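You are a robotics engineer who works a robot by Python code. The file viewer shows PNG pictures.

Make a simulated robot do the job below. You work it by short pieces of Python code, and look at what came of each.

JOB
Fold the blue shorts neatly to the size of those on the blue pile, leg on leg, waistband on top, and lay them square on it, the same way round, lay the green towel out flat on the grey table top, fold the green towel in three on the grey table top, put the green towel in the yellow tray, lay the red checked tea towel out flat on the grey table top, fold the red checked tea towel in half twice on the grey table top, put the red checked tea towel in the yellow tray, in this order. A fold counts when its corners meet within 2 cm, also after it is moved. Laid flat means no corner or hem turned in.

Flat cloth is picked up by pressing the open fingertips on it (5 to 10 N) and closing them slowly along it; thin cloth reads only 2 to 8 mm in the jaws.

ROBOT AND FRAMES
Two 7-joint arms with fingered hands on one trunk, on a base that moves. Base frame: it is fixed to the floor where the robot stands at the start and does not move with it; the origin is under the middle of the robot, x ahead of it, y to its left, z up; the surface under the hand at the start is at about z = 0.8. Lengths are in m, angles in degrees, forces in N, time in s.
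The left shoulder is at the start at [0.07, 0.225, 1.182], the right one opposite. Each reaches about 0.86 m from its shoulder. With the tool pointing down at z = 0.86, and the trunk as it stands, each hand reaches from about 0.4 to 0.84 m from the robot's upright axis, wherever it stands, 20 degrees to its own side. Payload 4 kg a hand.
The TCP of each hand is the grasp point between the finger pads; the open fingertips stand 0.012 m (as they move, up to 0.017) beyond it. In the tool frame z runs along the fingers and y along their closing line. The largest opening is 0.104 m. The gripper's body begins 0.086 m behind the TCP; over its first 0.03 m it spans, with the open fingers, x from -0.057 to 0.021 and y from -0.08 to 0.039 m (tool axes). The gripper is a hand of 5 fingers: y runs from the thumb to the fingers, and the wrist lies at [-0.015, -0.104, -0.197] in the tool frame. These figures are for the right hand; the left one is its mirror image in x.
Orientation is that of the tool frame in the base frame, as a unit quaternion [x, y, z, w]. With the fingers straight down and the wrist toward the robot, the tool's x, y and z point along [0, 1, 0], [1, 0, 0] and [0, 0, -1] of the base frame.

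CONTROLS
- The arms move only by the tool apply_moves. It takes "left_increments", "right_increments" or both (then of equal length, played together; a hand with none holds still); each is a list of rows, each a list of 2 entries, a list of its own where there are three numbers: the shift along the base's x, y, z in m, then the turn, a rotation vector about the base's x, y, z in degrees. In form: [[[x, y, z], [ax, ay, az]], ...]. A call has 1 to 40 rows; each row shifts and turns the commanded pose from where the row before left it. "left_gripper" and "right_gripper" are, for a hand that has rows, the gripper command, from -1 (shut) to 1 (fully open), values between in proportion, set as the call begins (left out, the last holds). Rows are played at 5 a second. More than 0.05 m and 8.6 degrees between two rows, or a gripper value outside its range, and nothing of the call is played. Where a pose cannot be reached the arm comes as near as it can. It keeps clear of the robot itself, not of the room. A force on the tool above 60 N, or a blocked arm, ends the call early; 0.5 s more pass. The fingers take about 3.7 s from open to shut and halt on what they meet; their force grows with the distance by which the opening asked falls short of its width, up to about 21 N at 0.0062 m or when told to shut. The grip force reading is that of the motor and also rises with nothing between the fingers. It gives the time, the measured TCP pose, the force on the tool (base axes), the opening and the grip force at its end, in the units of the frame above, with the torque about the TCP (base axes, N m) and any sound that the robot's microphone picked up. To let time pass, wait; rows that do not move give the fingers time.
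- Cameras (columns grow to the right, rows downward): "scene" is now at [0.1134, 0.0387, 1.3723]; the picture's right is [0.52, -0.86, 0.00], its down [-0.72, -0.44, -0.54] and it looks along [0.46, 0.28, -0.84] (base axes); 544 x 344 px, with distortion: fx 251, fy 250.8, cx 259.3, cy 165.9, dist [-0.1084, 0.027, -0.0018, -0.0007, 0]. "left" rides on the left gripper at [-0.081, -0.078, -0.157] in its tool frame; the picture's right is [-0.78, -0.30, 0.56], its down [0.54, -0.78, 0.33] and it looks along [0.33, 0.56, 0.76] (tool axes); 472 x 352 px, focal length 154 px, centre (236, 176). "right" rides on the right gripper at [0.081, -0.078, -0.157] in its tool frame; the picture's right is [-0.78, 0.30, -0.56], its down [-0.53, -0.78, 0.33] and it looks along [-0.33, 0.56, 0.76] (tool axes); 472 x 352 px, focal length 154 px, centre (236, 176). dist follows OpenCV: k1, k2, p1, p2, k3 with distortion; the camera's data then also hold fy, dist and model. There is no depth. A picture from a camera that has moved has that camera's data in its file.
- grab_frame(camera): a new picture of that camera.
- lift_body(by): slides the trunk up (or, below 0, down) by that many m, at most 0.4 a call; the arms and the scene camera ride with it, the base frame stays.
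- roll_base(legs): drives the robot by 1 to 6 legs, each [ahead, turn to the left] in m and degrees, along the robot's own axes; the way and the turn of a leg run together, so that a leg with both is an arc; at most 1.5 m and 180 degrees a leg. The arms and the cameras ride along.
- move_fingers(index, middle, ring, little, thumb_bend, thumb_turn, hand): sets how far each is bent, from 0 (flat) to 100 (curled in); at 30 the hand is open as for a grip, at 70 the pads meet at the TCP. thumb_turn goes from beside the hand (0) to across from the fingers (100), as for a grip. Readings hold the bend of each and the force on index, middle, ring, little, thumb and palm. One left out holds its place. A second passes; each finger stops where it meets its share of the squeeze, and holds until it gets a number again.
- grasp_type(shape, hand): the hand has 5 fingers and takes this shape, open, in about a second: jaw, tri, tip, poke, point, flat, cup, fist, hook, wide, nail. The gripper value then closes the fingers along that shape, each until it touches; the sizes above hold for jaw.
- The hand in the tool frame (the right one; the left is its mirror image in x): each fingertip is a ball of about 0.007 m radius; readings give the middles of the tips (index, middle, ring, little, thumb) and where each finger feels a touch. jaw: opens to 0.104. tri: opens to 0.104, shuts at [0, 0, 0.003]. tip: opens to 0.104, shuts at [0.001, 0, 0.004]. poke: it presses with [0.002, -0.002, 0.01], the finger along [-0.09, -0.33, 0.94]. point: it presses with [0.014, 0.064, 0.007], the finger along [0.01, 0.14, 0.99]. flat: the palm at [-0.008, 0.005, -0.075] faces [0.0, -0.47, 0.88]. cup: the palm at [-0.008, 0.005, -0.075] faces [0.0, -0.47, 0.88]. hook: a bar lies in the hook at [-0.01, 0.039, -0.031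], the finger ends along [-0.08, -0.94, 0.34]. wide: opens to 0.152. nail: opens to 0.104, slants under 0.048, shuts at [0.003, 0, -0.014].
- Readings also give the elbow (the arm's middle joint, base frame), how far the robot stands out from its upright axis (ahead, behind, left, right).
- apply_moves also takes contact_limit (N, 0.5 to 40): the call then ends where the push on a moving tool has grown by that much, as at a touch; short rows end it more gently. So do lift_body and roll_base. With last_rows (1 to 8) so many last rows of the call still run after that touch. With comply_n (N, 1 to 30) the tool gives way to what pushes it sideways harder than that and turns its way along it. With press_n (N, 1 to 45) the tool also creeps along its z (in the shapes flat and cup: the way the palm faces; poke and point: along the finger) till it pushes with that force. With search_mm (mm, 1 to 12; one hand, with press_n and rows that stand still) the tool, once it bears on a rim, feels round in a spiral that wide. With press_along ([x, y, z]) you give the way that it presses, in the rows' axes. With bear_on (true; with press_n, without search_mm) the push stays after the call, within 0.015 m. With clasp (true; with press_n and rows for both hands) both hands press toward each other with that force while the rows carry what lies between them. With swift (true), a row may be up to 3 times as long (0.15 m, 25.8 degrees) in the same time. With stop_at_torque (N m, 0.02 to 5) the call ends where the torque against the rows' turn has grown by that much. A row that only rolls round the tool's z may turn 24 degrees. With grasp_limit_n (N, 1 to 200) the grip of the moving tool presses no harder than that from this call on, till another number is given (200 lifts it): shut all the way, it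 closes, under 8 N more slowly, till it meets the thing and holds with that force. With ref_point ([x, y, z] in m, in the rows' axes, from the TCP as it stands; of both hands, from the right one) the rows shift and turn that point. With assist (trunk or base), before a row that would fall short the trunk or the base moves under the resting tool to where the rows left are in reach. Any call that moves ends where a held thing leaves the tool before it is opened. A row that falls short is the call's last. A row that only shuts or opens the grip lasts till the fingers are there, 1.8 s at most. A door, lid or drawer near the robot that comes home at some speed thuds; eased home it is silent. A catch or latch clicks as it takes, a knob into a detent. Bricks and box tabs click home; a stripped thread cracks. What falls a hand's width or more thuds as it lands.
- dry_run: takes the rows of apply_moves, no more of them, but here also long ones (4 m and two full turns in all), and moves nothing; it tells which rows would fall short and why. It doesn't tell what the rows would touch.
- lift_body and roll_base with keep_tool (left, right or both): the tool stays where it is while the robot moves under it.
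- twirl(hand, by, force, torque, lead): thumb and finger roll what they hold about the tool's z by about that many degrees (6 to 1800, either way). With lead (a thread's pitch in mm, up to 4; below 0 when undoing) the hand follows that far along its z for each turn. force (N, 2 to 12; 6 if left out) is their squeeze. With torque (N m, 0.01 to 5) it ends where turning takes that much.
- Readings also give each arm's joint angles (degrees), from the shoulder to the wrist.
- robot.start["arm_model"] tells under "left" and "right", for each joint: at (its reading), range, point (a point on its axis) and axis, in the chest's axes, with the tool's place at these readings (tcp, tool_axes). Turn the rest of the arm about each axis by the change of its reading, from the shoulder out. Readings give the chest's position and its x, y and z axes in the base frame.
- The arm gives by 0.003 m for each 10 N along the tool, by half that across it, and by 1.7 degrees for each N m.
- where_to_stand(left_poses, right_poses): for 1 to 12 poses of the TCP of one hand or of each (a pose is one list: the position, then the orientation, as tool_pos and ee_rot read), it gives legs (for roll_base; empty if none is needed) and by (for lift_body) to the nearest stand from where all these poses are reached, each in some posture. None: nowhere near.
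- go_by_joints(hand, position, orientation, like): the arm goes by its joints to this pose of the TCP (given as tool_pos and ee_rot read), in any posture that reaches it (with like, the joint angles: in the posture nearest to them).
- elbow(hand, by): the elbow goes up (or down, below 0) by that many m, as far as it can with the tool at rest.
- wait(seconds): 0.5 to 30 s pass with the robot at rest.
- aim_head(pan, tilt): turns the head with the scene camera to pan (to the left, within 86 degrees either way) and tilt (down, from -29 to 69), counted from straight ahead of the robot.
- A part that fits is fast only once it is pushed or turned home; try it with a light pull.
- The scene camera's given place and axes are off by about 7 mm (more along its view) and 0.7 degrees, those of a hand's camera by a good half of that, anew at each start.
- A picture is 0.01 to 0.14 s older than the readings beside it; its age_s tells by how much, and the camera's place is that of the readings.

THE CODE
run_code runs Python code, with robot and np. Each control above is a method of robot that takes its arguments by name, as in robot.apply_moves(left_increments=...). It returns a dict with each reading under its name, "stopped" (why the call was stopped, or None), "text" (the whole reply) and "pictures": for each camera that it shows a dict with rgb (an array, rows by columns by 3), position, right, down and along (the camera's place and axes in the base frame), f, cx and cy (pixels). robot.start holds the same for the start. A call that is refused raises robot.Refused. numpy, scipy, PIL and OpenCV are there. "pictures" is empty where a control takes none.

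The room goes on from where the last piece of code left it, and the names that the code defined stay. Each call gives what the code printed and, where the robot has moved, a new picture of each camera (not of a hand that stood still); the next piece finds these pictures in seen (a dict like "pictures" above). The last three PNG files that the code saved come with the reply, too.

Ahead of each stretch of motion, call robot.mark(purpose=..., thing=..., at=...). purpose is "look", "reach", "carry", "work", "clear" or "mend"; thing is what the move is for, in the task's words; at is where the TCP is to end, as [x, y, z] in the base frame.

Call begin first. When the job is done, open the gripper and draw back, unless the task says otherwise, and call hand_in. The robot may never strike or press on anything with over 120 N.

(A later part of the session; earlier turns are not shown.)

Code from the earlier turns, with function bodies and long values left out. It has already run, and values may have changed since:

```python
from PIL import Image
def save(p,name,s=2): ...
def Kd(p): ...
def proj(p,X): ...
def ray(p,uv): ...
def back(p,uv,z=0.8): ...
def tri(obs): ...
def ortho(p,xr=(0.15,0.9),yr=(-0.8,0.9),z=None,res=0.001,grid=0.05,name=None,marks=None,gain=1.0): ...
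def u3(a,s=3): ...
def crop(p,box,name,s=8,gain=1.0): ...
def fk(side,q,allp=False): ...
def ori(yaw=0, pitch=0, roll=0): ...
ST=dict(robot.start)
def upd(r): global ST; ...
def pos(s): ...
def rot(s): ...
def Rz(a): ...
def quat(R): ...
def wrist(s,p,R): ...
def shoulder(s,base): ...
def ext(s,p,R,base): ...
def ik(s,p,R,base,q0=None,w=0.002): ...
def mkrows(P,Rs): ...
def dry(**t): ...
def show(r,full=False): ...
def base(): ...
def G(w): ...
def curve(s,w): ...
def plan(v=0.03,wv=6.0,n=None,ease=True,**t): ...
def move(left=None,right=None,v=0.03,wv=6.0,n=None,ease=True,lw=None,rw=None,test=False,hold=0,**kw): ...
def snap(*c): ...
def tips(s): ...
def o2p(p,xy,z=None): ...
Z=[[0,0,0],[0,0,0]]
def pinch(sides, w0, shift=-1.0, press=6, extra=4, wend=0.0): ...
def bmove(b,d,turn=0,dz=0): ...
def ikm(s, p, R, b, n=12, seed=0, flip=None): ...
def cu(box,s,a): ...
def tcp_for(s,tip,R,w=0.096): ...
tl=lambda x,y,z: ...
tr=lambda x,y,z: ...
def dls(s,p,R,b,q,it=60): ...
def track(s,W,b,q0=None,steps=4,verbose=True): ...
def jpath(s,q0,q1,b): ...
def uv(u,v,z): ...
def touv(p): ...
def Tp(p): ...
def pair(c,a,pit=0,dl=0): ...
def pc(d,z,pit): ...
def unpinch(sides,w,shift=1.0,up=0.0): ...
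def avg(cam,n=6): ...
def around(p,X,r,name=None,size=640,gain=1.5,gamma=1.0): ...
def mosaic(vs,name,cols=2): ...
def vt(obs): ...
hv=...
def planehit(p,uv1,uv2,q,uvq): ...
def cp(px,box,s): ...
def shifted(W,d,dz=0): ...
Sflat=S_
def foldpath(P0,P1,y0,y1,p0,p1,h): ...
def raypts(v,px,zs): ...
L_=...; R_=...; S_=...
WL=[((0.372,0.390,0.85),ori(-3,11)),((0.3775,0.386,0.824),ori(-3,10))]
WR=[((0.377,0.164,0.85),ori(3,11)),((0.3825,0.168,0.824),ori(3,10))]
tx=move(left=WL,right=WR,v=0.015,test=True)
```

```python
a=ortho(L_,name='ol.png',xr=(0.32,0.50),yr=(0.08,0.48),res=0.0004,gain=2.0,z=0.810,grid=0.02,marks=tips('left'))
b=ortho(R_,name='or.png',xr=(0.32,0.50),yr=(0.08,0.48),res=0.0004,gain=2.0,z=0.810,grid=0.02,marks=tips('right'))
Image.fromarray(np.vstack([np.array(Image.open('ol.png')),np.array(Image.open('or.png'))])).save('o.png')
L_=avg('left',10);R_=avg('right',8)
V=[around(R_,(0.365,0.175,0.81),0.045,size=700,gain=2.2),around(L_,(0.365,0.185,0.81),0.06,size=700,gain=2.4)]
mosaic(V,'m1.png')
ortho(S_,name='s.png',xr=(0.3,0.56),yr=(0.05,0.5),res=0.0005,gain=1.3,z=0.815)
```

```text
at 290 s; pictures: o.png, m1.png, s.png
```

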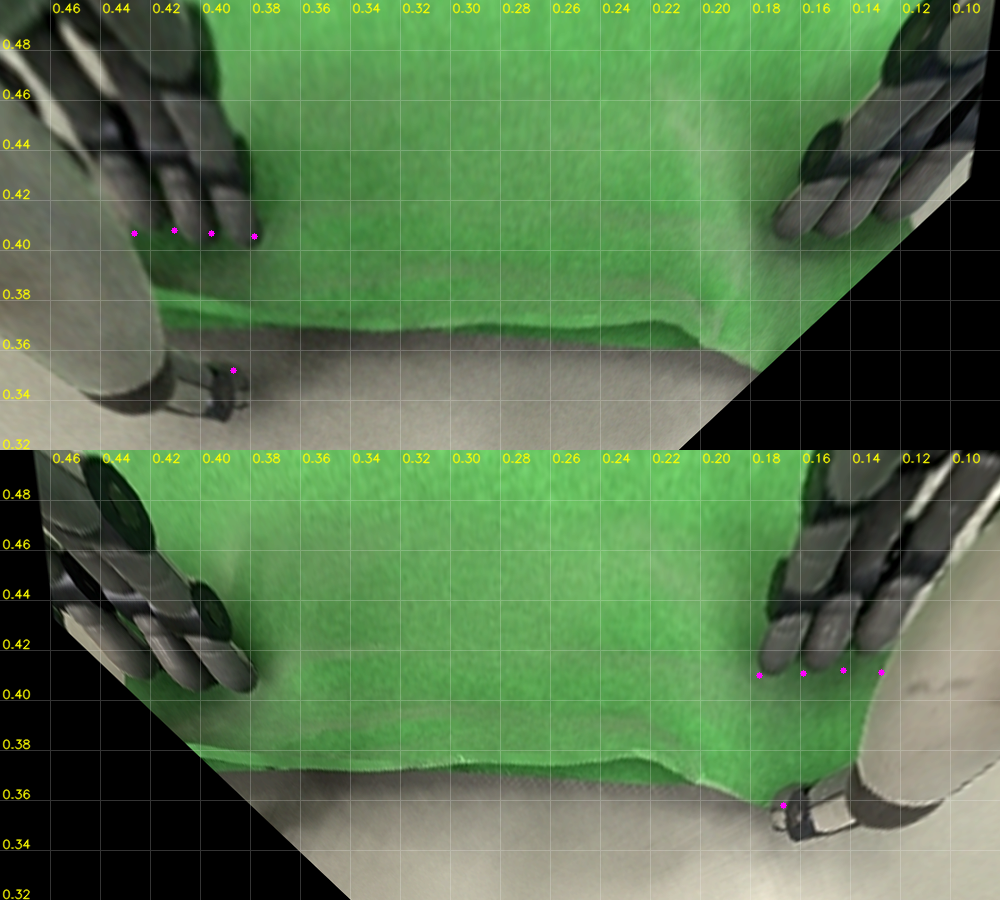

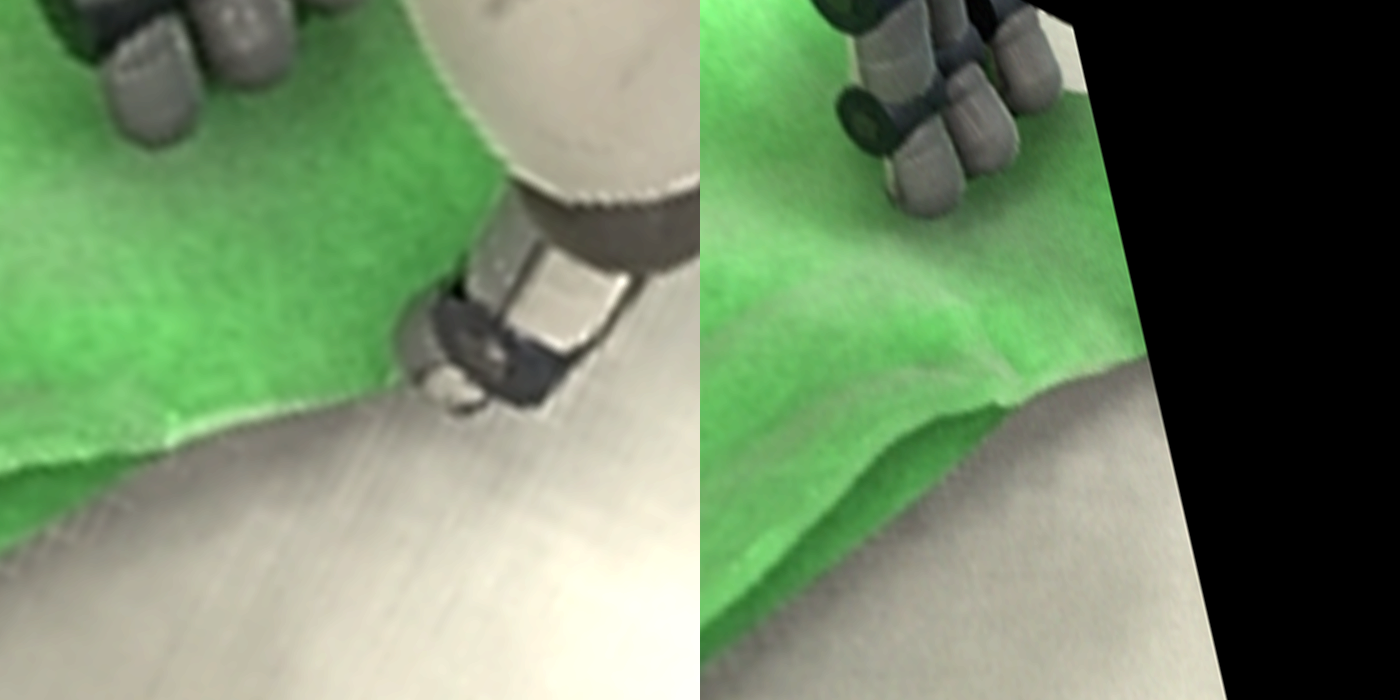

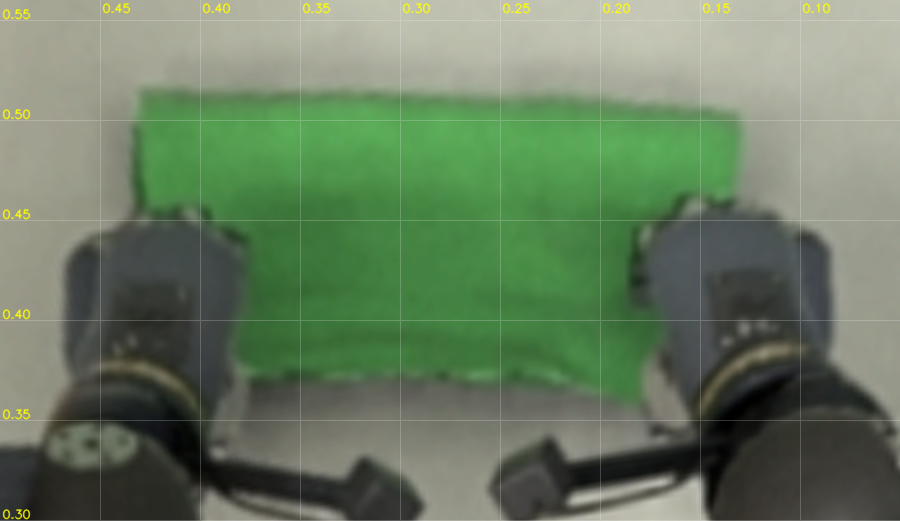

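```python
robot.mark(purpose='mend',thing='green towel',at=[0.375,0.168,0.85])
move(right=[((0.383,0.168,0.835),ori(3,10)),((0.374,0.166,0.852),ori(3,10))],v=0.012,ease=False,rw=0.048,hold=1)
L_=avg('left',8);R_=avg('right',6)
a=ortho(L_,name='ol.png',xr=(0.32,0.50),yr=(0.08,0.48),res=0.0004,gain=2.0,z=0.812,grid=0.02,marks=tips('left'))
b=ortho(R_,name='or.png',xr=(0.32,0.50),yr=(0.08,0.48),res=0.0004,gain=2.0,z=0.812,grid=0.02,marks=tips('right'))
Image.fromarray(np.vstack([np.array(Image.open('ol.png')),np.array(Image.open('or.png'))])).save('o.png')
V=[around(R_,(0.37,0.16,0.81),0.05,size=700,gain=2.2),around(L_,(0.365,0.185,0.81),0.06,size=700,gain=2.4)]
mosaic(V,'m1.png')
```

```text
t=292.2 stop=None base=[-0.018, 0.293, 5.5] chest z=1.291
 left p=[0.3792 0.3852 0.8167] F=[-0.2, -0.2, 5.9] w=0.0408 g=0.0 ff=[0.0, 0.1, 0.1, 0.0, 3.2, 0.0] q=[ 38  34 -94 114 -12 -75  90] el=[0.191, 0.706, 1.063]
 right p=[0.3746 0.1661 0.8487] F=[2.2, 0.1, -0.1] w=0.0486 g=0.0 ff=[0.0, 0.0, 0.0, 0.1, 0.0, 0.0] q=[-19  24 -27 127 -18 -62  43] el=[0.001, -0.054, 0.996]
 right joints allow a turn about the tool's z of: [50.0, -300.0]
at 292 s; pictures: scene, right, or.png, o.png, m1.png
```

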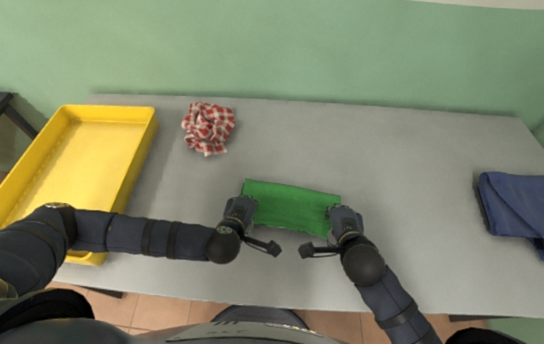

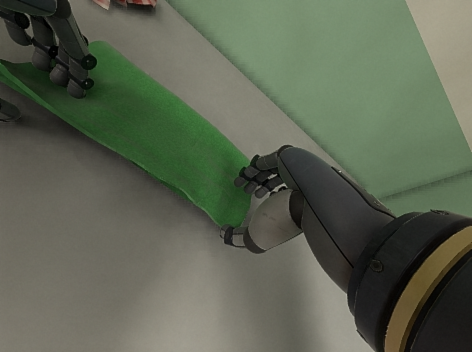

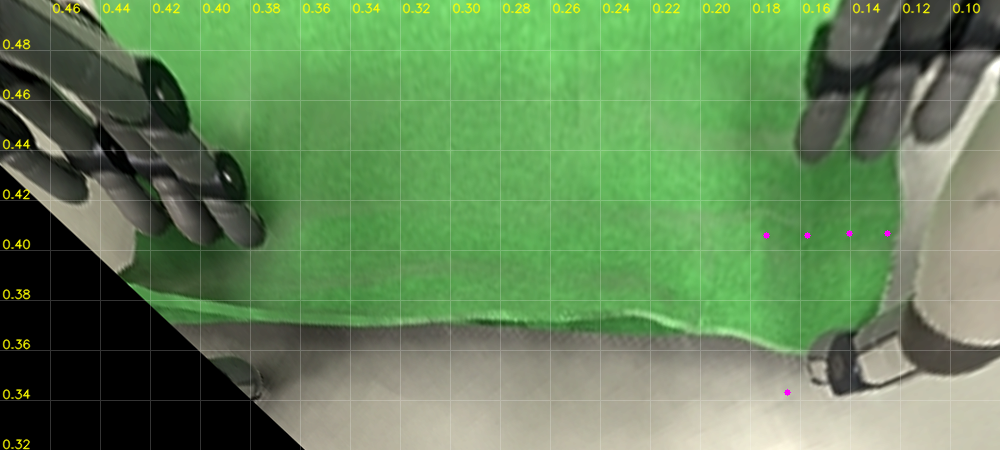

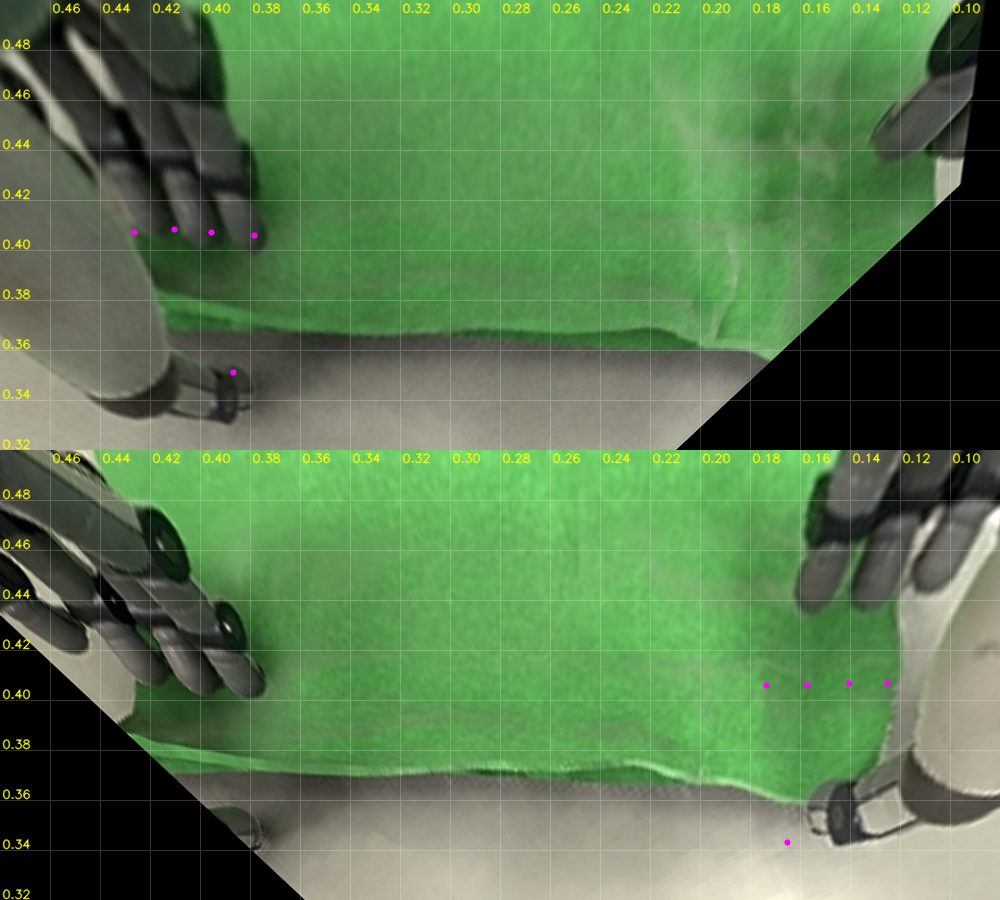

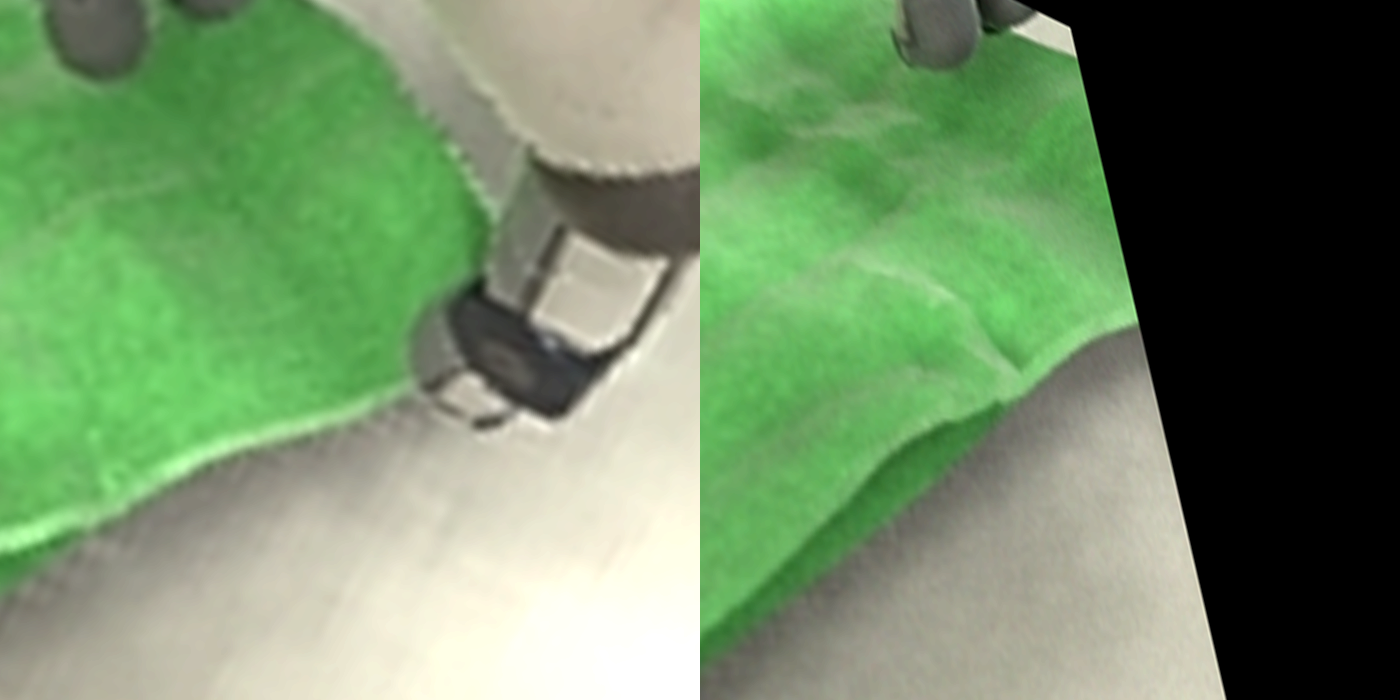

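```python
robot.mark(purpose='reach',thing='green towel',at=[0.377,0.167,0.818])
move(right=[((0.3765,0.167,0.824),ori(3,9))],v=0.012,ease=False)
show(robot.apply_moves(left_increments=[Z]*4,right_increments=[Z]*4,press_n=6))
print(tips('right'))
if ST['right_finger forces'][4]>1.5:
    pinch(['left','right'],0.048,shift={'left':0.82,'right':1.0},press=6)
hv(0.06)
```

```text
t=293.3 stop=None base=[-0.018, 0.293, 5.5] chest z=1.291
 left p=[0.3793 0.385  0.8172] F=[-0.3, 0.1, 6.3] w=0.0406 g=0.0 ff=[0.1, 0.0, 0.0, 0.0, 5.0, 0.1] q=[ 38  34 -94 114 -12 -75  90] el=[0.191, 0.706, 1.064]
 right p=[0.377  0.1674 0.8236] F=[0.1, -0.5, -0.5] w=0.0486 g=0.1 ff=[0.1, 0.0, 0.1, 0.1, 0.1, 0.0] q=[-18  23 -27 122 -19 -59  44] el=[0.002, -0.049, 0.993]
 right joints allow a turn about the tool's z of: [50.0, -300.0]
t=294.6 stop=None base=[-0.018, 0.293, 5.5] chest z=1.291
 left p=[0.3793 0.3848 0.8171] F=[0.5, -0.8, 5.4] w=0.0400 g=0.1 ff=[0.0, 0.0, 0.0, 0.0, 3.7, 0.0] q=[ 38  34 -94 114 -12 -75  90] el=[0.191, 0.706, 1.0631]
 right p=[0.3782 0.1679 0.8172] F=[-1.3, -0.4, 5.3] w=0.0489 g=0.0 ff=[0.1, 0.1, 0.0, 0.0, 3.5, 0.0] q=[-18  23 -27 121 -19 -58  44] el=[0.003, -0.047, 0.992]
 left joints allow a turn about the tool's z of: [100.0, -90.0] | right joints allow a turn about the tool's z of: [50.0, -300.0]
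[[0.4095 0.1755 0.8176]
 [0.4096 0.1582 0.8191]
 [0.4106 0.1424 0.8213]
 [0.4107 0.1272 0.8342]
 [0.3467 0.1663 0.8095]]
t=297.7 stop=None base=[-0.018, 0.293, 5.5] chest z=1.291
 left p=[0.3963 0.3839 0.8191] F=[1.4, -0.5, 6.2] w=0.0000 g=21.1 ff=[0.0, 0.0, 0.1, 0.0, 0.0, 0.0] q=[ 39  33 -93 112 -11 -74  89] el=[0.197, 0.703, 1.065]
 right p=[0.3995 0.1691 0.8195] F=[-0.2, 1.3, 7.0] w=0.0003 g=21.1 ff=[0.1, 0.0, 0.0, 0.0, 0.1, 0.1] q=[-15  22 -27 119 -17 -58  42] el=[0.02, -0.043, 0.987]
 left joints allow a turn about the tool's z of: [100.0, -90.0] | right joints allow a turn about the tool's z of: [50.0, -300.0]
at 298 s; pictures: scene, right, left, m1.png
```

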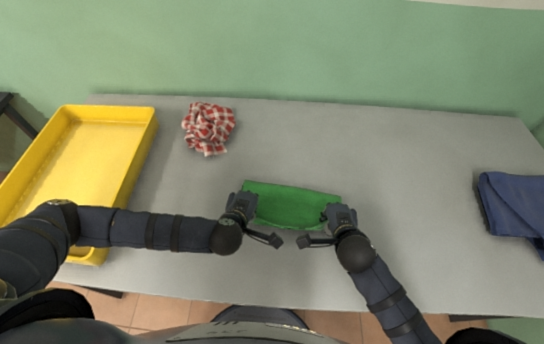

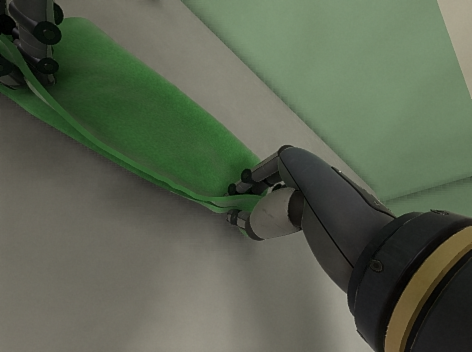

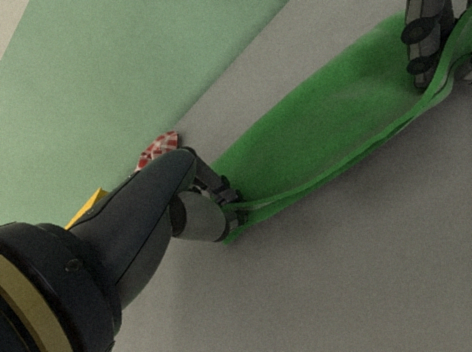

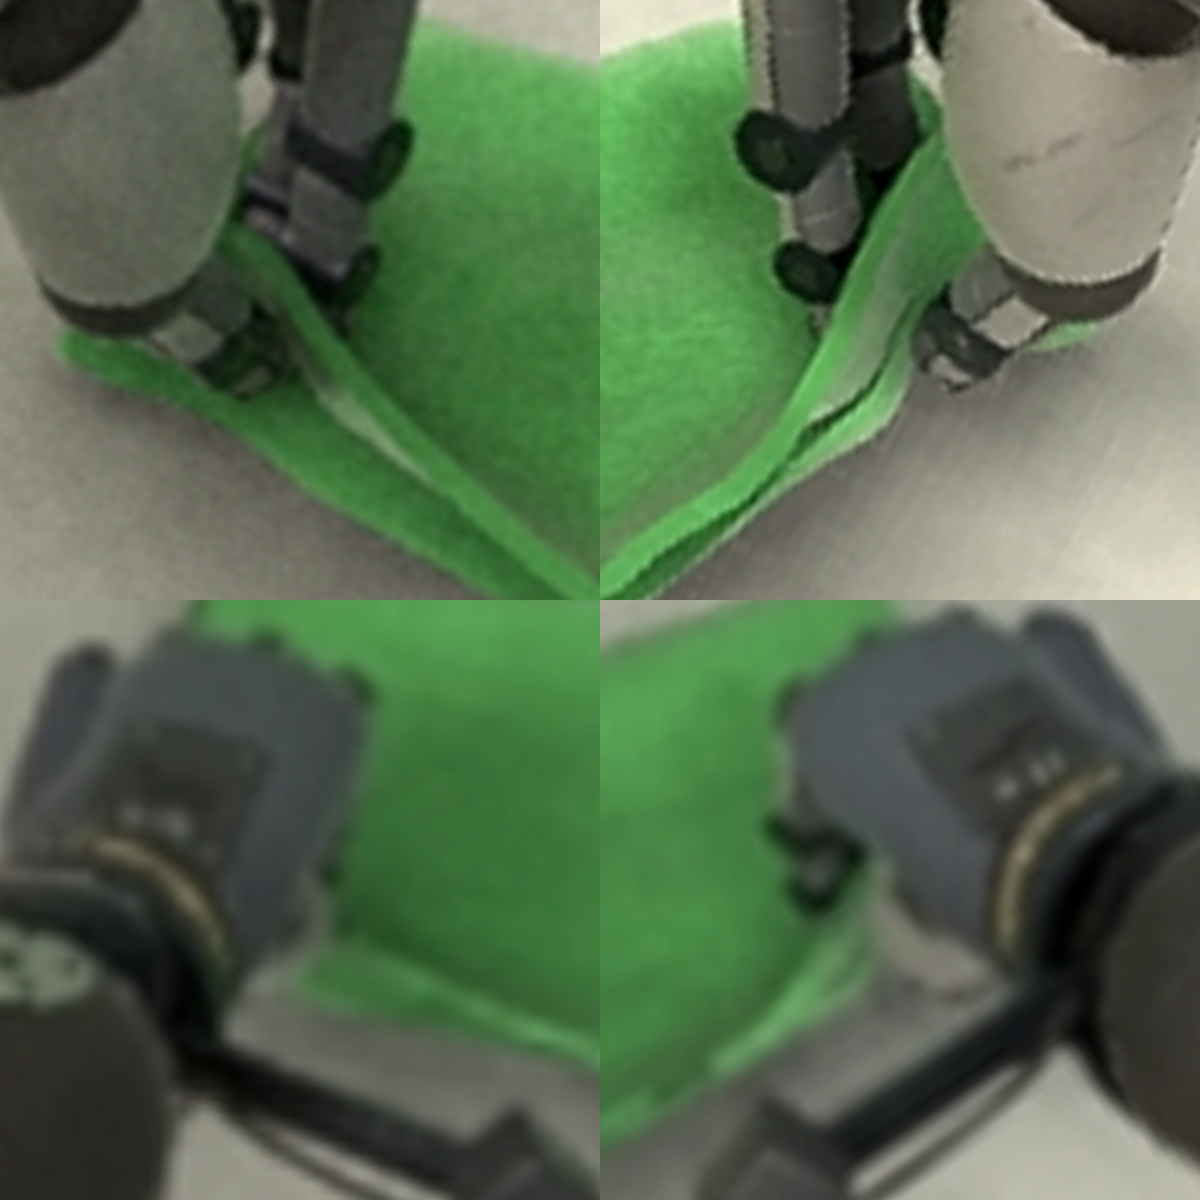

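```python
robot.mark(purpose='mend',thing='green towel',at=[0.378,0.385,0.832])
p=pos('left')
rows=[[[-0.001,0,0.005],[0,0,0]],[[-0.002,0,0.004],[0,0,0]],[[-0.003,0,0.002],[0,0,0]]]+[[[-0.003,0,0],[0,0,0]]]*4
show(robot.apply_moves(left_increments=rows,left_gripper=G(0.04)))
L_=avg('left',8);R_=avg('right',6)
a=ortho(L_,name='ol.png',xr=(0.32,0.50),yr=(0.08,0.48),res=0.0004,gain=2.0,z=0.806,grid=0.02,marks=tips('left'))
V=[around(L_,(0.38,0.385,0.81),0.06,size=700,gain=2.4),around(R_,(0.38,0.385,0.81),0.06,size=700,gain=2.2)]
mosaic(V,'m1.png'); print(tips('left'))
```

```text
t=300.0 stop=None base=[-0.018, 0.293, 5.5] chest z=1.291
 left p=[0.3778 0.3848 0.827 ] F=[1.3, 0.5, -0.7] w=0.0390 g=0.0 ff=[0.0, 0.1, 0.0, 0.1, 0.0, 0.1] q=[ 38  34 -93 116 -11 -77  89] el=[0.19, 0.707, 1.064]
 right p=[0.3996 0.1693 0.8196] F=[-1.0, 1.1, 7.6] w=0.0000 g=20.7 ff=[0.1, 0.1, 0.1, 0.0, 0.0, 0.0] q=[-15  22 -27 119 -17 -59  42] el=[0.02, -0.043, 0.987]
 left joints allow a turn about the tool's z of: [90.0, -90.0]
[[0.4044 0.3773 0.8283]
 [0.4057 0.3948 0.8287]
 [0.4071 0.4107 0.8311]
 [0.4066 0.4263 0.8438]
 [0.3511 0.3858 0.8189]]
at 300 s; pictures: scene, left, ol.png, m1.png
```

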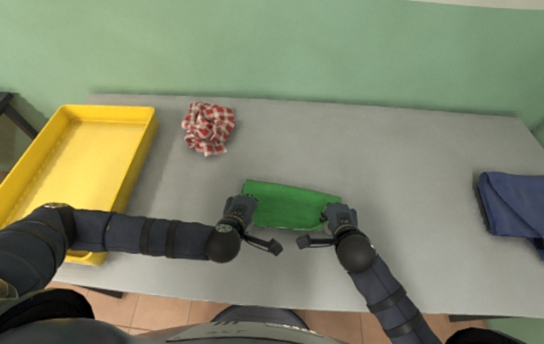

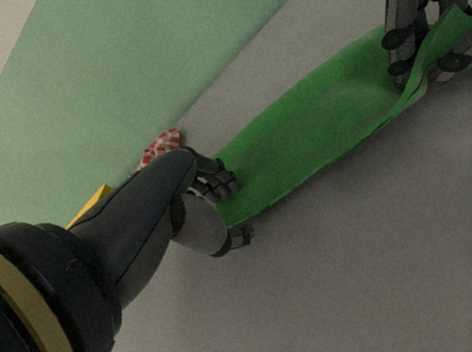

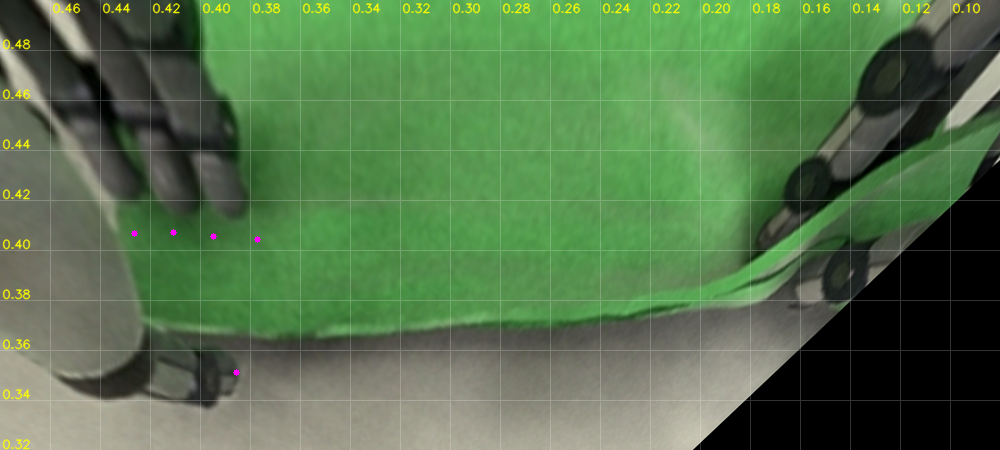

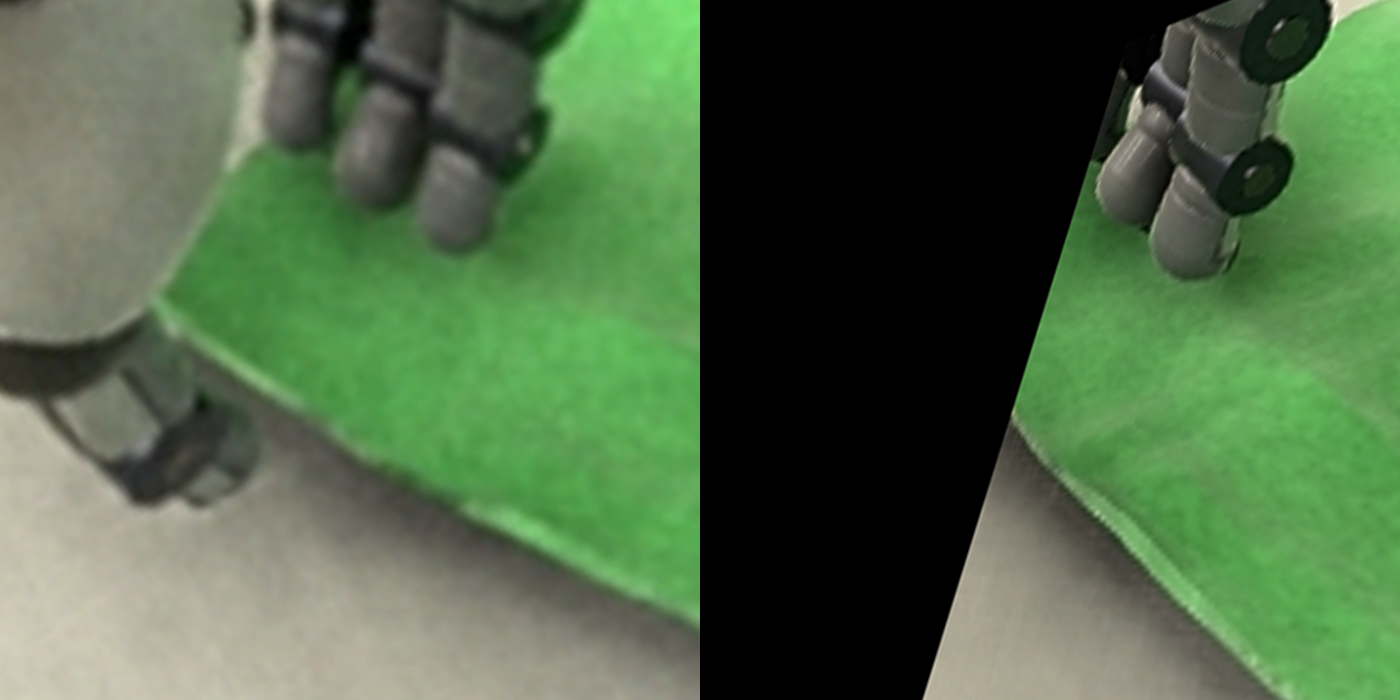

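```python
def scoop(sides,w0,dh,outer='thumb',press=6,pmax=27,extra=4):
    # close with the inner digit fixed and the outer digit kept at table height (dh: inner ball above outer ball)
    n=max(2,int(round(w0/0.028*5))); kw={}
    for s in sides:
        R=rot(s); y=R[:,1]; hd=np.array([y[0],y[1],0]); hd/=np.linalg.norm(hd); ax=np.cross(hd,[0,0,1.])
        p0=np.degrees(np.arcsin(y[2])); sg=1 if outer=='thumb' else -1
        def geo(w,p):
            h=w/2+0.0075; pr=np.radians(p)
            return hd*(-sg*h*np.cos(pr)-0.0035*np.sin(pr))+np.array([0,0,sg*h*np.sin(pr)+0.0035*np.cos(pr)])
        P=[geo(w0,p0)];ps=[p0]
        for i in range(1,n+1):
            w=w0-(w0-0.006)*i/n
            p=sg*max(sg*p0,min(pmax,np.degrees(np.arcsin(min(1,dh/(w+0.015))))))
            P.append(geo(w,p)); ps.append(p)
        kw[s+'_increments']=[[(P[i+1]-P[i]).tolist(),(ax*(ps[i+1]-ps[i])).tolist()] for i in range(n)]+[Z]*extra
        kw[s+'_gripper']=-1.0 if G(0)<=-1 else G(0)
    if press: kw['press_n']=press
    return kw
robot.mark(purpose='reach',thing='green towel',at=[0.396,0.385,0.817])
move(left=[((0.3795,0.385,0.822),ori(-3,12))],v=0.012,ease=False)
show(robot.apply_moves(left_increments=[Z]*5,press_n=6))
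print(tips('left'))
kw=scoop(['left'],0.04,0.0115); print(np.round(np.array(kw['left_increments']).reshape(-1,6),4))
if ST['left_finger forces'][4]>1.5:
    show(robot.apply_moves(**kw))
hv(0.06)
```

```text
t=300.7 stop=None base=[-0.018, 0.293, 5.5] chest z=1.291
 left p=[0.38   0.3852 0.8219] F=[1.0, -0.4, 0.6] w=0.0390 g=0.1 ff=[0.0, 0.0, 0.1, 0.1, 0.0, 0.0] q=[ 36  34 -94 114 -15 -76  90] el=[0.186, 0.706, 1.06]
 right p=[0.3996 0.1693 0.8196] F=[-1.1, 1.2, 7.8] w=0.0000 g=20.6 ff=[0.1, 0.0, 0.0, 0.0, 0.0, 0.1] q=[-15  22 -27 119 -17 -59  42] el=[0.02, -0.043, 0.987]
 left joints allow a turn about the tool's z of: [100.0, -90.0]
t=302.0 stop=None base=[-0.018, 0.293, 5.5] chest z=1.291
 left p=[0.3806 0.3843 0.8183] F=[0.3, 1.7, 5.9] w=0.0393 g=0.1 ff=[0.1, 0.1, 0.0, 0.0, 3.5, 0.0] q=[ 36  33 -94 114 -15 -75  90] el=[0.186, 0.705, 1.059]
 right p=[0.3994 0.1692 0.8196] F=[-0.6, 1.3, 7.4] w=0.0000 g=20.7 ff=[0.1, 0.0, 0.0, 0.0, 0.0, 0.1] q=[-15  22 -27 119 -17 -58  42] el=[0.02, -0.043, 0.987]
 left joints allow a turn about the tool's z of: [100.0, -90.0]
[[0.4072 0.3768 0.8205]
 [0.4084 0.3943 0.821 ]
 [0.4097 0.4102 0.8234]
 [0.4088 0.4258 0.836 ]
 [0.3542 0.3853 0.8092]]
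[[ 0.0024 -0.0001  0.     -0.0695 -1.3253  0.    ]
 [ 0.0024 -0.0001 -0.     -0.0761 -1.4505  0.    ]
 [ 0.0024 -0.0001 -0.     -0.0951 -1.8126  0.    ]
 [ 0.0024 -0.0001 -0.     -0.1224 -2.3329  0.    ]
 [ 0.0024 -0.0001 -0.0001 -0.1638 -3.1219  0.    ]
 [ 0.0024 -0.0001 -0.0001 -0.2315 -4.413   0.    ]
 [ 0.0022 -0.0001 -0.001  -0.031  -0.5918  0.    ]
 [ 0.      0.      0.      0.      0.      0.    ]
 [ 0.      0.      0.      0.      0.      0.    ]
 [ 0.      0.      0.      0.      0.      0.    ]
 [ 0.      0.      0.      0.      0.      0.    ]]
t=304.4 stop=None base=[-0.018, 0.293, 5.5] chest z=1.291
 left p=[0.3973 0.3837 0.8189] F=[-0.1, 0.2, 6.4] w=0.0000 g=21.6 ff=[0.0, 0.0, 0.0, 0.0, 0.1, 0.0] q=[ 31  32 -96 108 -37 -74  99] el=[0.167, 0.699, 1.043]
 right p=[0.3994 0.1692 0.8197] F=[-0.5, 1.4, 7.3] w=0.0000 g=20.6 ff=[0.0, 0.1, 0.0, 0.0, 0.1, 0.0] q=[-15  22 -27 119 -17 -58  42] el=[0.02, -0.043, 0.987]
 left joints allow a turn about the tool's z of: [110.0, -130.0]
at 304 s; pictures: scene, left, m1.png
```

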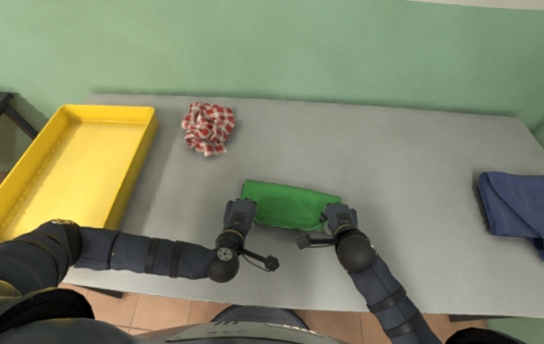

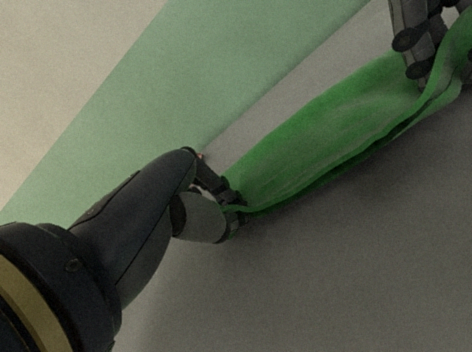

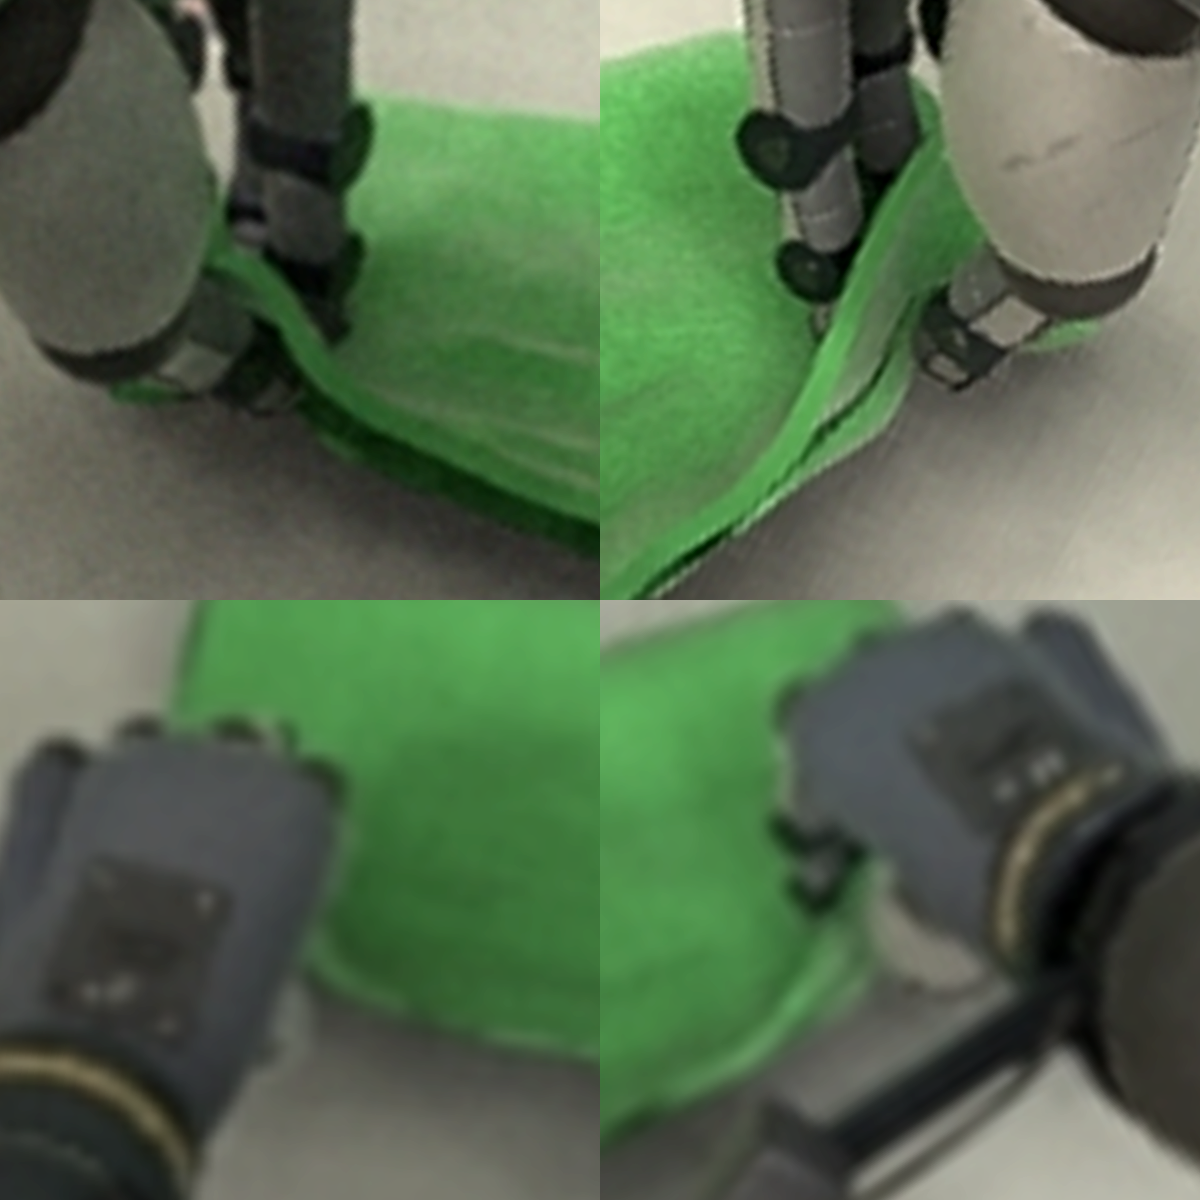

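```python
robot.mark(purpose='carry',thing='green towel',at=[0.41,0.277,0.86])
pl,pr=pos('left'),pos('right')
move(left=[(pl+[0.008,0.001,0.038],ori(-3,22))],right=[(pr+[0.007,-0.001,0.038],ori(3,18))],v=0.012)
L_=avg('left',8);R_=avg('right',6)
V=[around(L_,pos('left')+[0,0,-0.01],0.07,size=700,gain=2.6),around(R_,pos('right')+[0,0,-0.01],0.07,size=700,gain=2.4)]
mosaic(V,'m1.png')
```

```text
t=306.7 stop=None base=[-0.018, 0.293, 5.5] chest z=1.291
 left p=[0.4048 0.3845 0.8544] F=[1.8, -1.4, -1.5] w=0.0000 g=21.2 ff=[0.0, 0.1, 0.0, 0.0, 0.1, 0.0] q=[ 35  34 -92 116 -26 -76  91] el=[0.179, 0.708, 1.057]
 right p=[0.4065 0.1676 0.8535] F=[0.3, 1.8, -1.1] w=0.0000 g=20.7 ff=[0.1, 0.0, 0.0, 0.1, 0.1, 0.0] q=[-18  22 -26 124 -25 -54  45] el=[0.001, -0.043, 0.991]
 left joints allow a turn about the tool's z of: [100.0, -100.0] | right joints allow a turn about the tool's z of: [40.0, -310.0]
at 307 s; pictures: scene, right, left, m1.png
```

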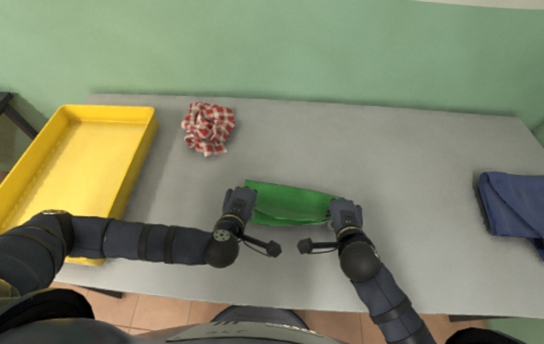

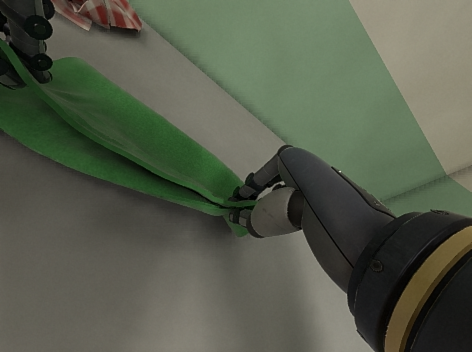

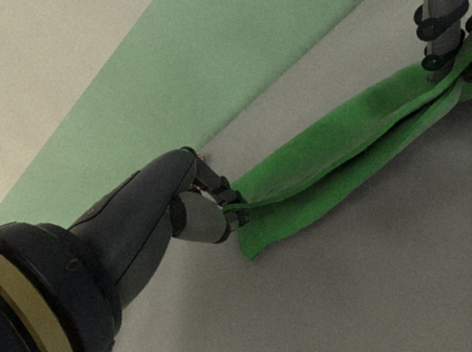

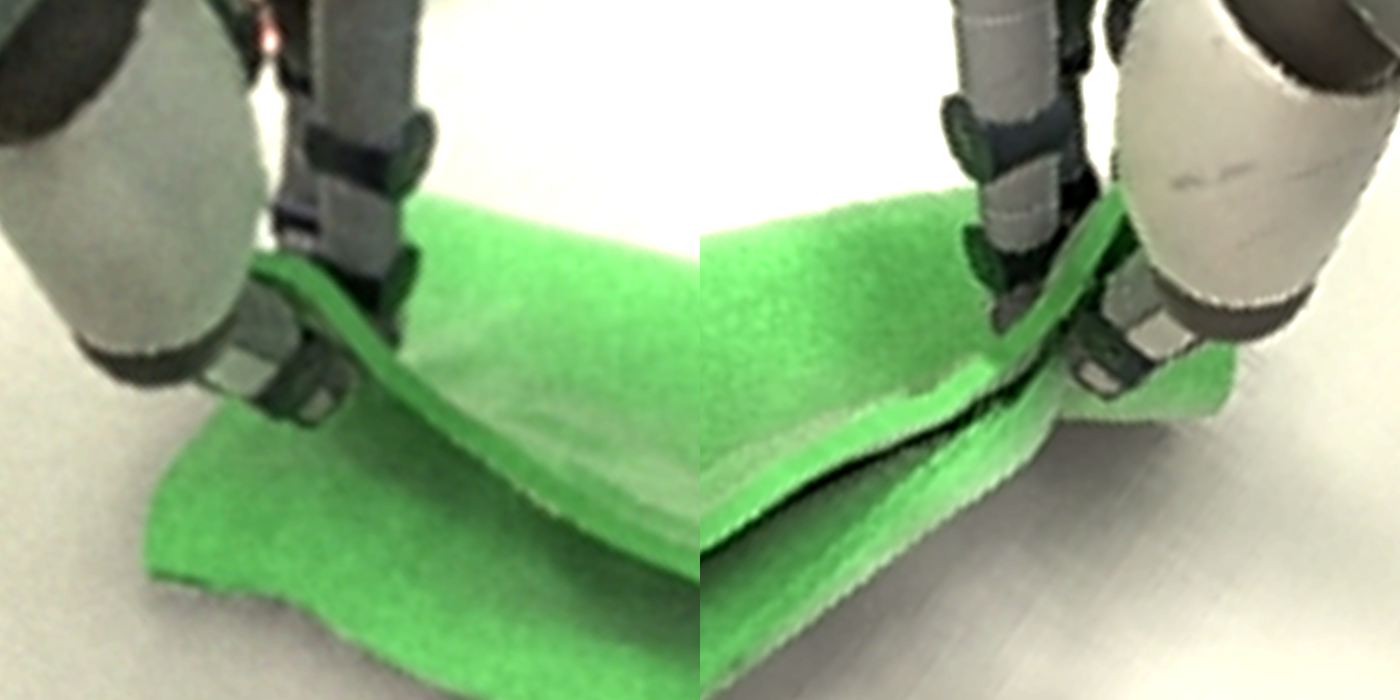

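```python
robot.mark(purpose='mend',thing='green towel',at=[0.37,0.375,0.835])
pl,pr=pos('left'),pos('right')
move(left=[((0.399,0.384,0.836),ori(-4,24))],right=[(pr+[0.004,0.0,0.010],ori(3,18))],v=0.008,ease=False)
rows=[[[-0.001,0,0.002],[0,0,0]]]*2+[[[-0.004,-0.001,0.001],[0,0,0]]]*3+[[[-0.006,-0.002,0],[0,0,0]]]*3
show(robot.apply_moves(left_increments=rows,left_gripper=G(0.045)))
L_=avg('left',10);R_=avg('right',6);S_=avg('scene',4)
V=[around(L_,(0.39,0.36,0.815),0.085,size=700,gain=2.6),around(R_,(0.39,0.32,0.815),0.1,size=700,gain=2.4)]
mosaic(V,'m1.png'); print(tips('left'))
a=ortho(L_,name='ol.png',xr=(0.32,0.54),yr=(0.08,0.48),res=0.0004,gain=2.2,z=0.808,grid=0.02,marks=tips('left'))
```

```text
t=308.5 stop=None base=[-0.018, 0.293, 5.5] chest z=1.291
 left p=[0.3991 0.3847 0.8366] F=[1.6, 0.4, 1.3] w=0.0000 g=21.0 ff=[0.0, 0.0, 0.0, 0.1, 0.0, 0.0] q=[ 34  34 -94 113 -31 -74  94] el=[0.174, 0.708, 1.054]
 right p=[0.4097 0.167  0.8631] F=[0.1, 2.4, -2.5] w=0.0000 g=21.1 ff=[0.0, 0.1, 0.0, 0.0, 0.0, 0.0] q=[-18  22 -25 125 -24 -55  44] el=[0.004, -0.044, 0.991]
 left joints allow a turn about the tool's z of: [110.0, -110.0] | right joints allow a turn about the tool's z of: [40.0, -310.0]
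t=310.8 stop=None base=[-0.018, 0.293, 5.5] chest z=1.291
 left p=[0.3675 0.3759 0.8435] F=[1.0, 1.3, 0.1] w=0.0432 g=0.2 ff=[0.1, 0.1, 0.0, 0.1, 0.1, 0.1] q=[ 30  34 -95 117 -34 -79  93] el=[0.161, 0.705, 1.045]
 right p=[0.4096 0.1666 0.8632] F=[0.2, 0.8, -2.3] w=0.0000 g=21.3 ff=[0.0, 0.0, 0.2, 0.1, 0.0, 0.0] q=[-18  22 -25 125 -24 -55  44] el=[0.004, -0.044, 0.991]
 left joints allow a turn about the tool's z of: [110.0, -100.0]
[[0.3968 0.3676 0.8522]
 [0.398  0.3849 0.8519]
 [0.397  0.4019 0.8561]
 [0.3953 0.4158 0.8679]
 [0.3413 0.3772 0.8281]]
at 311 s; pictures: scene, right, left, m1.png, ol.png
```

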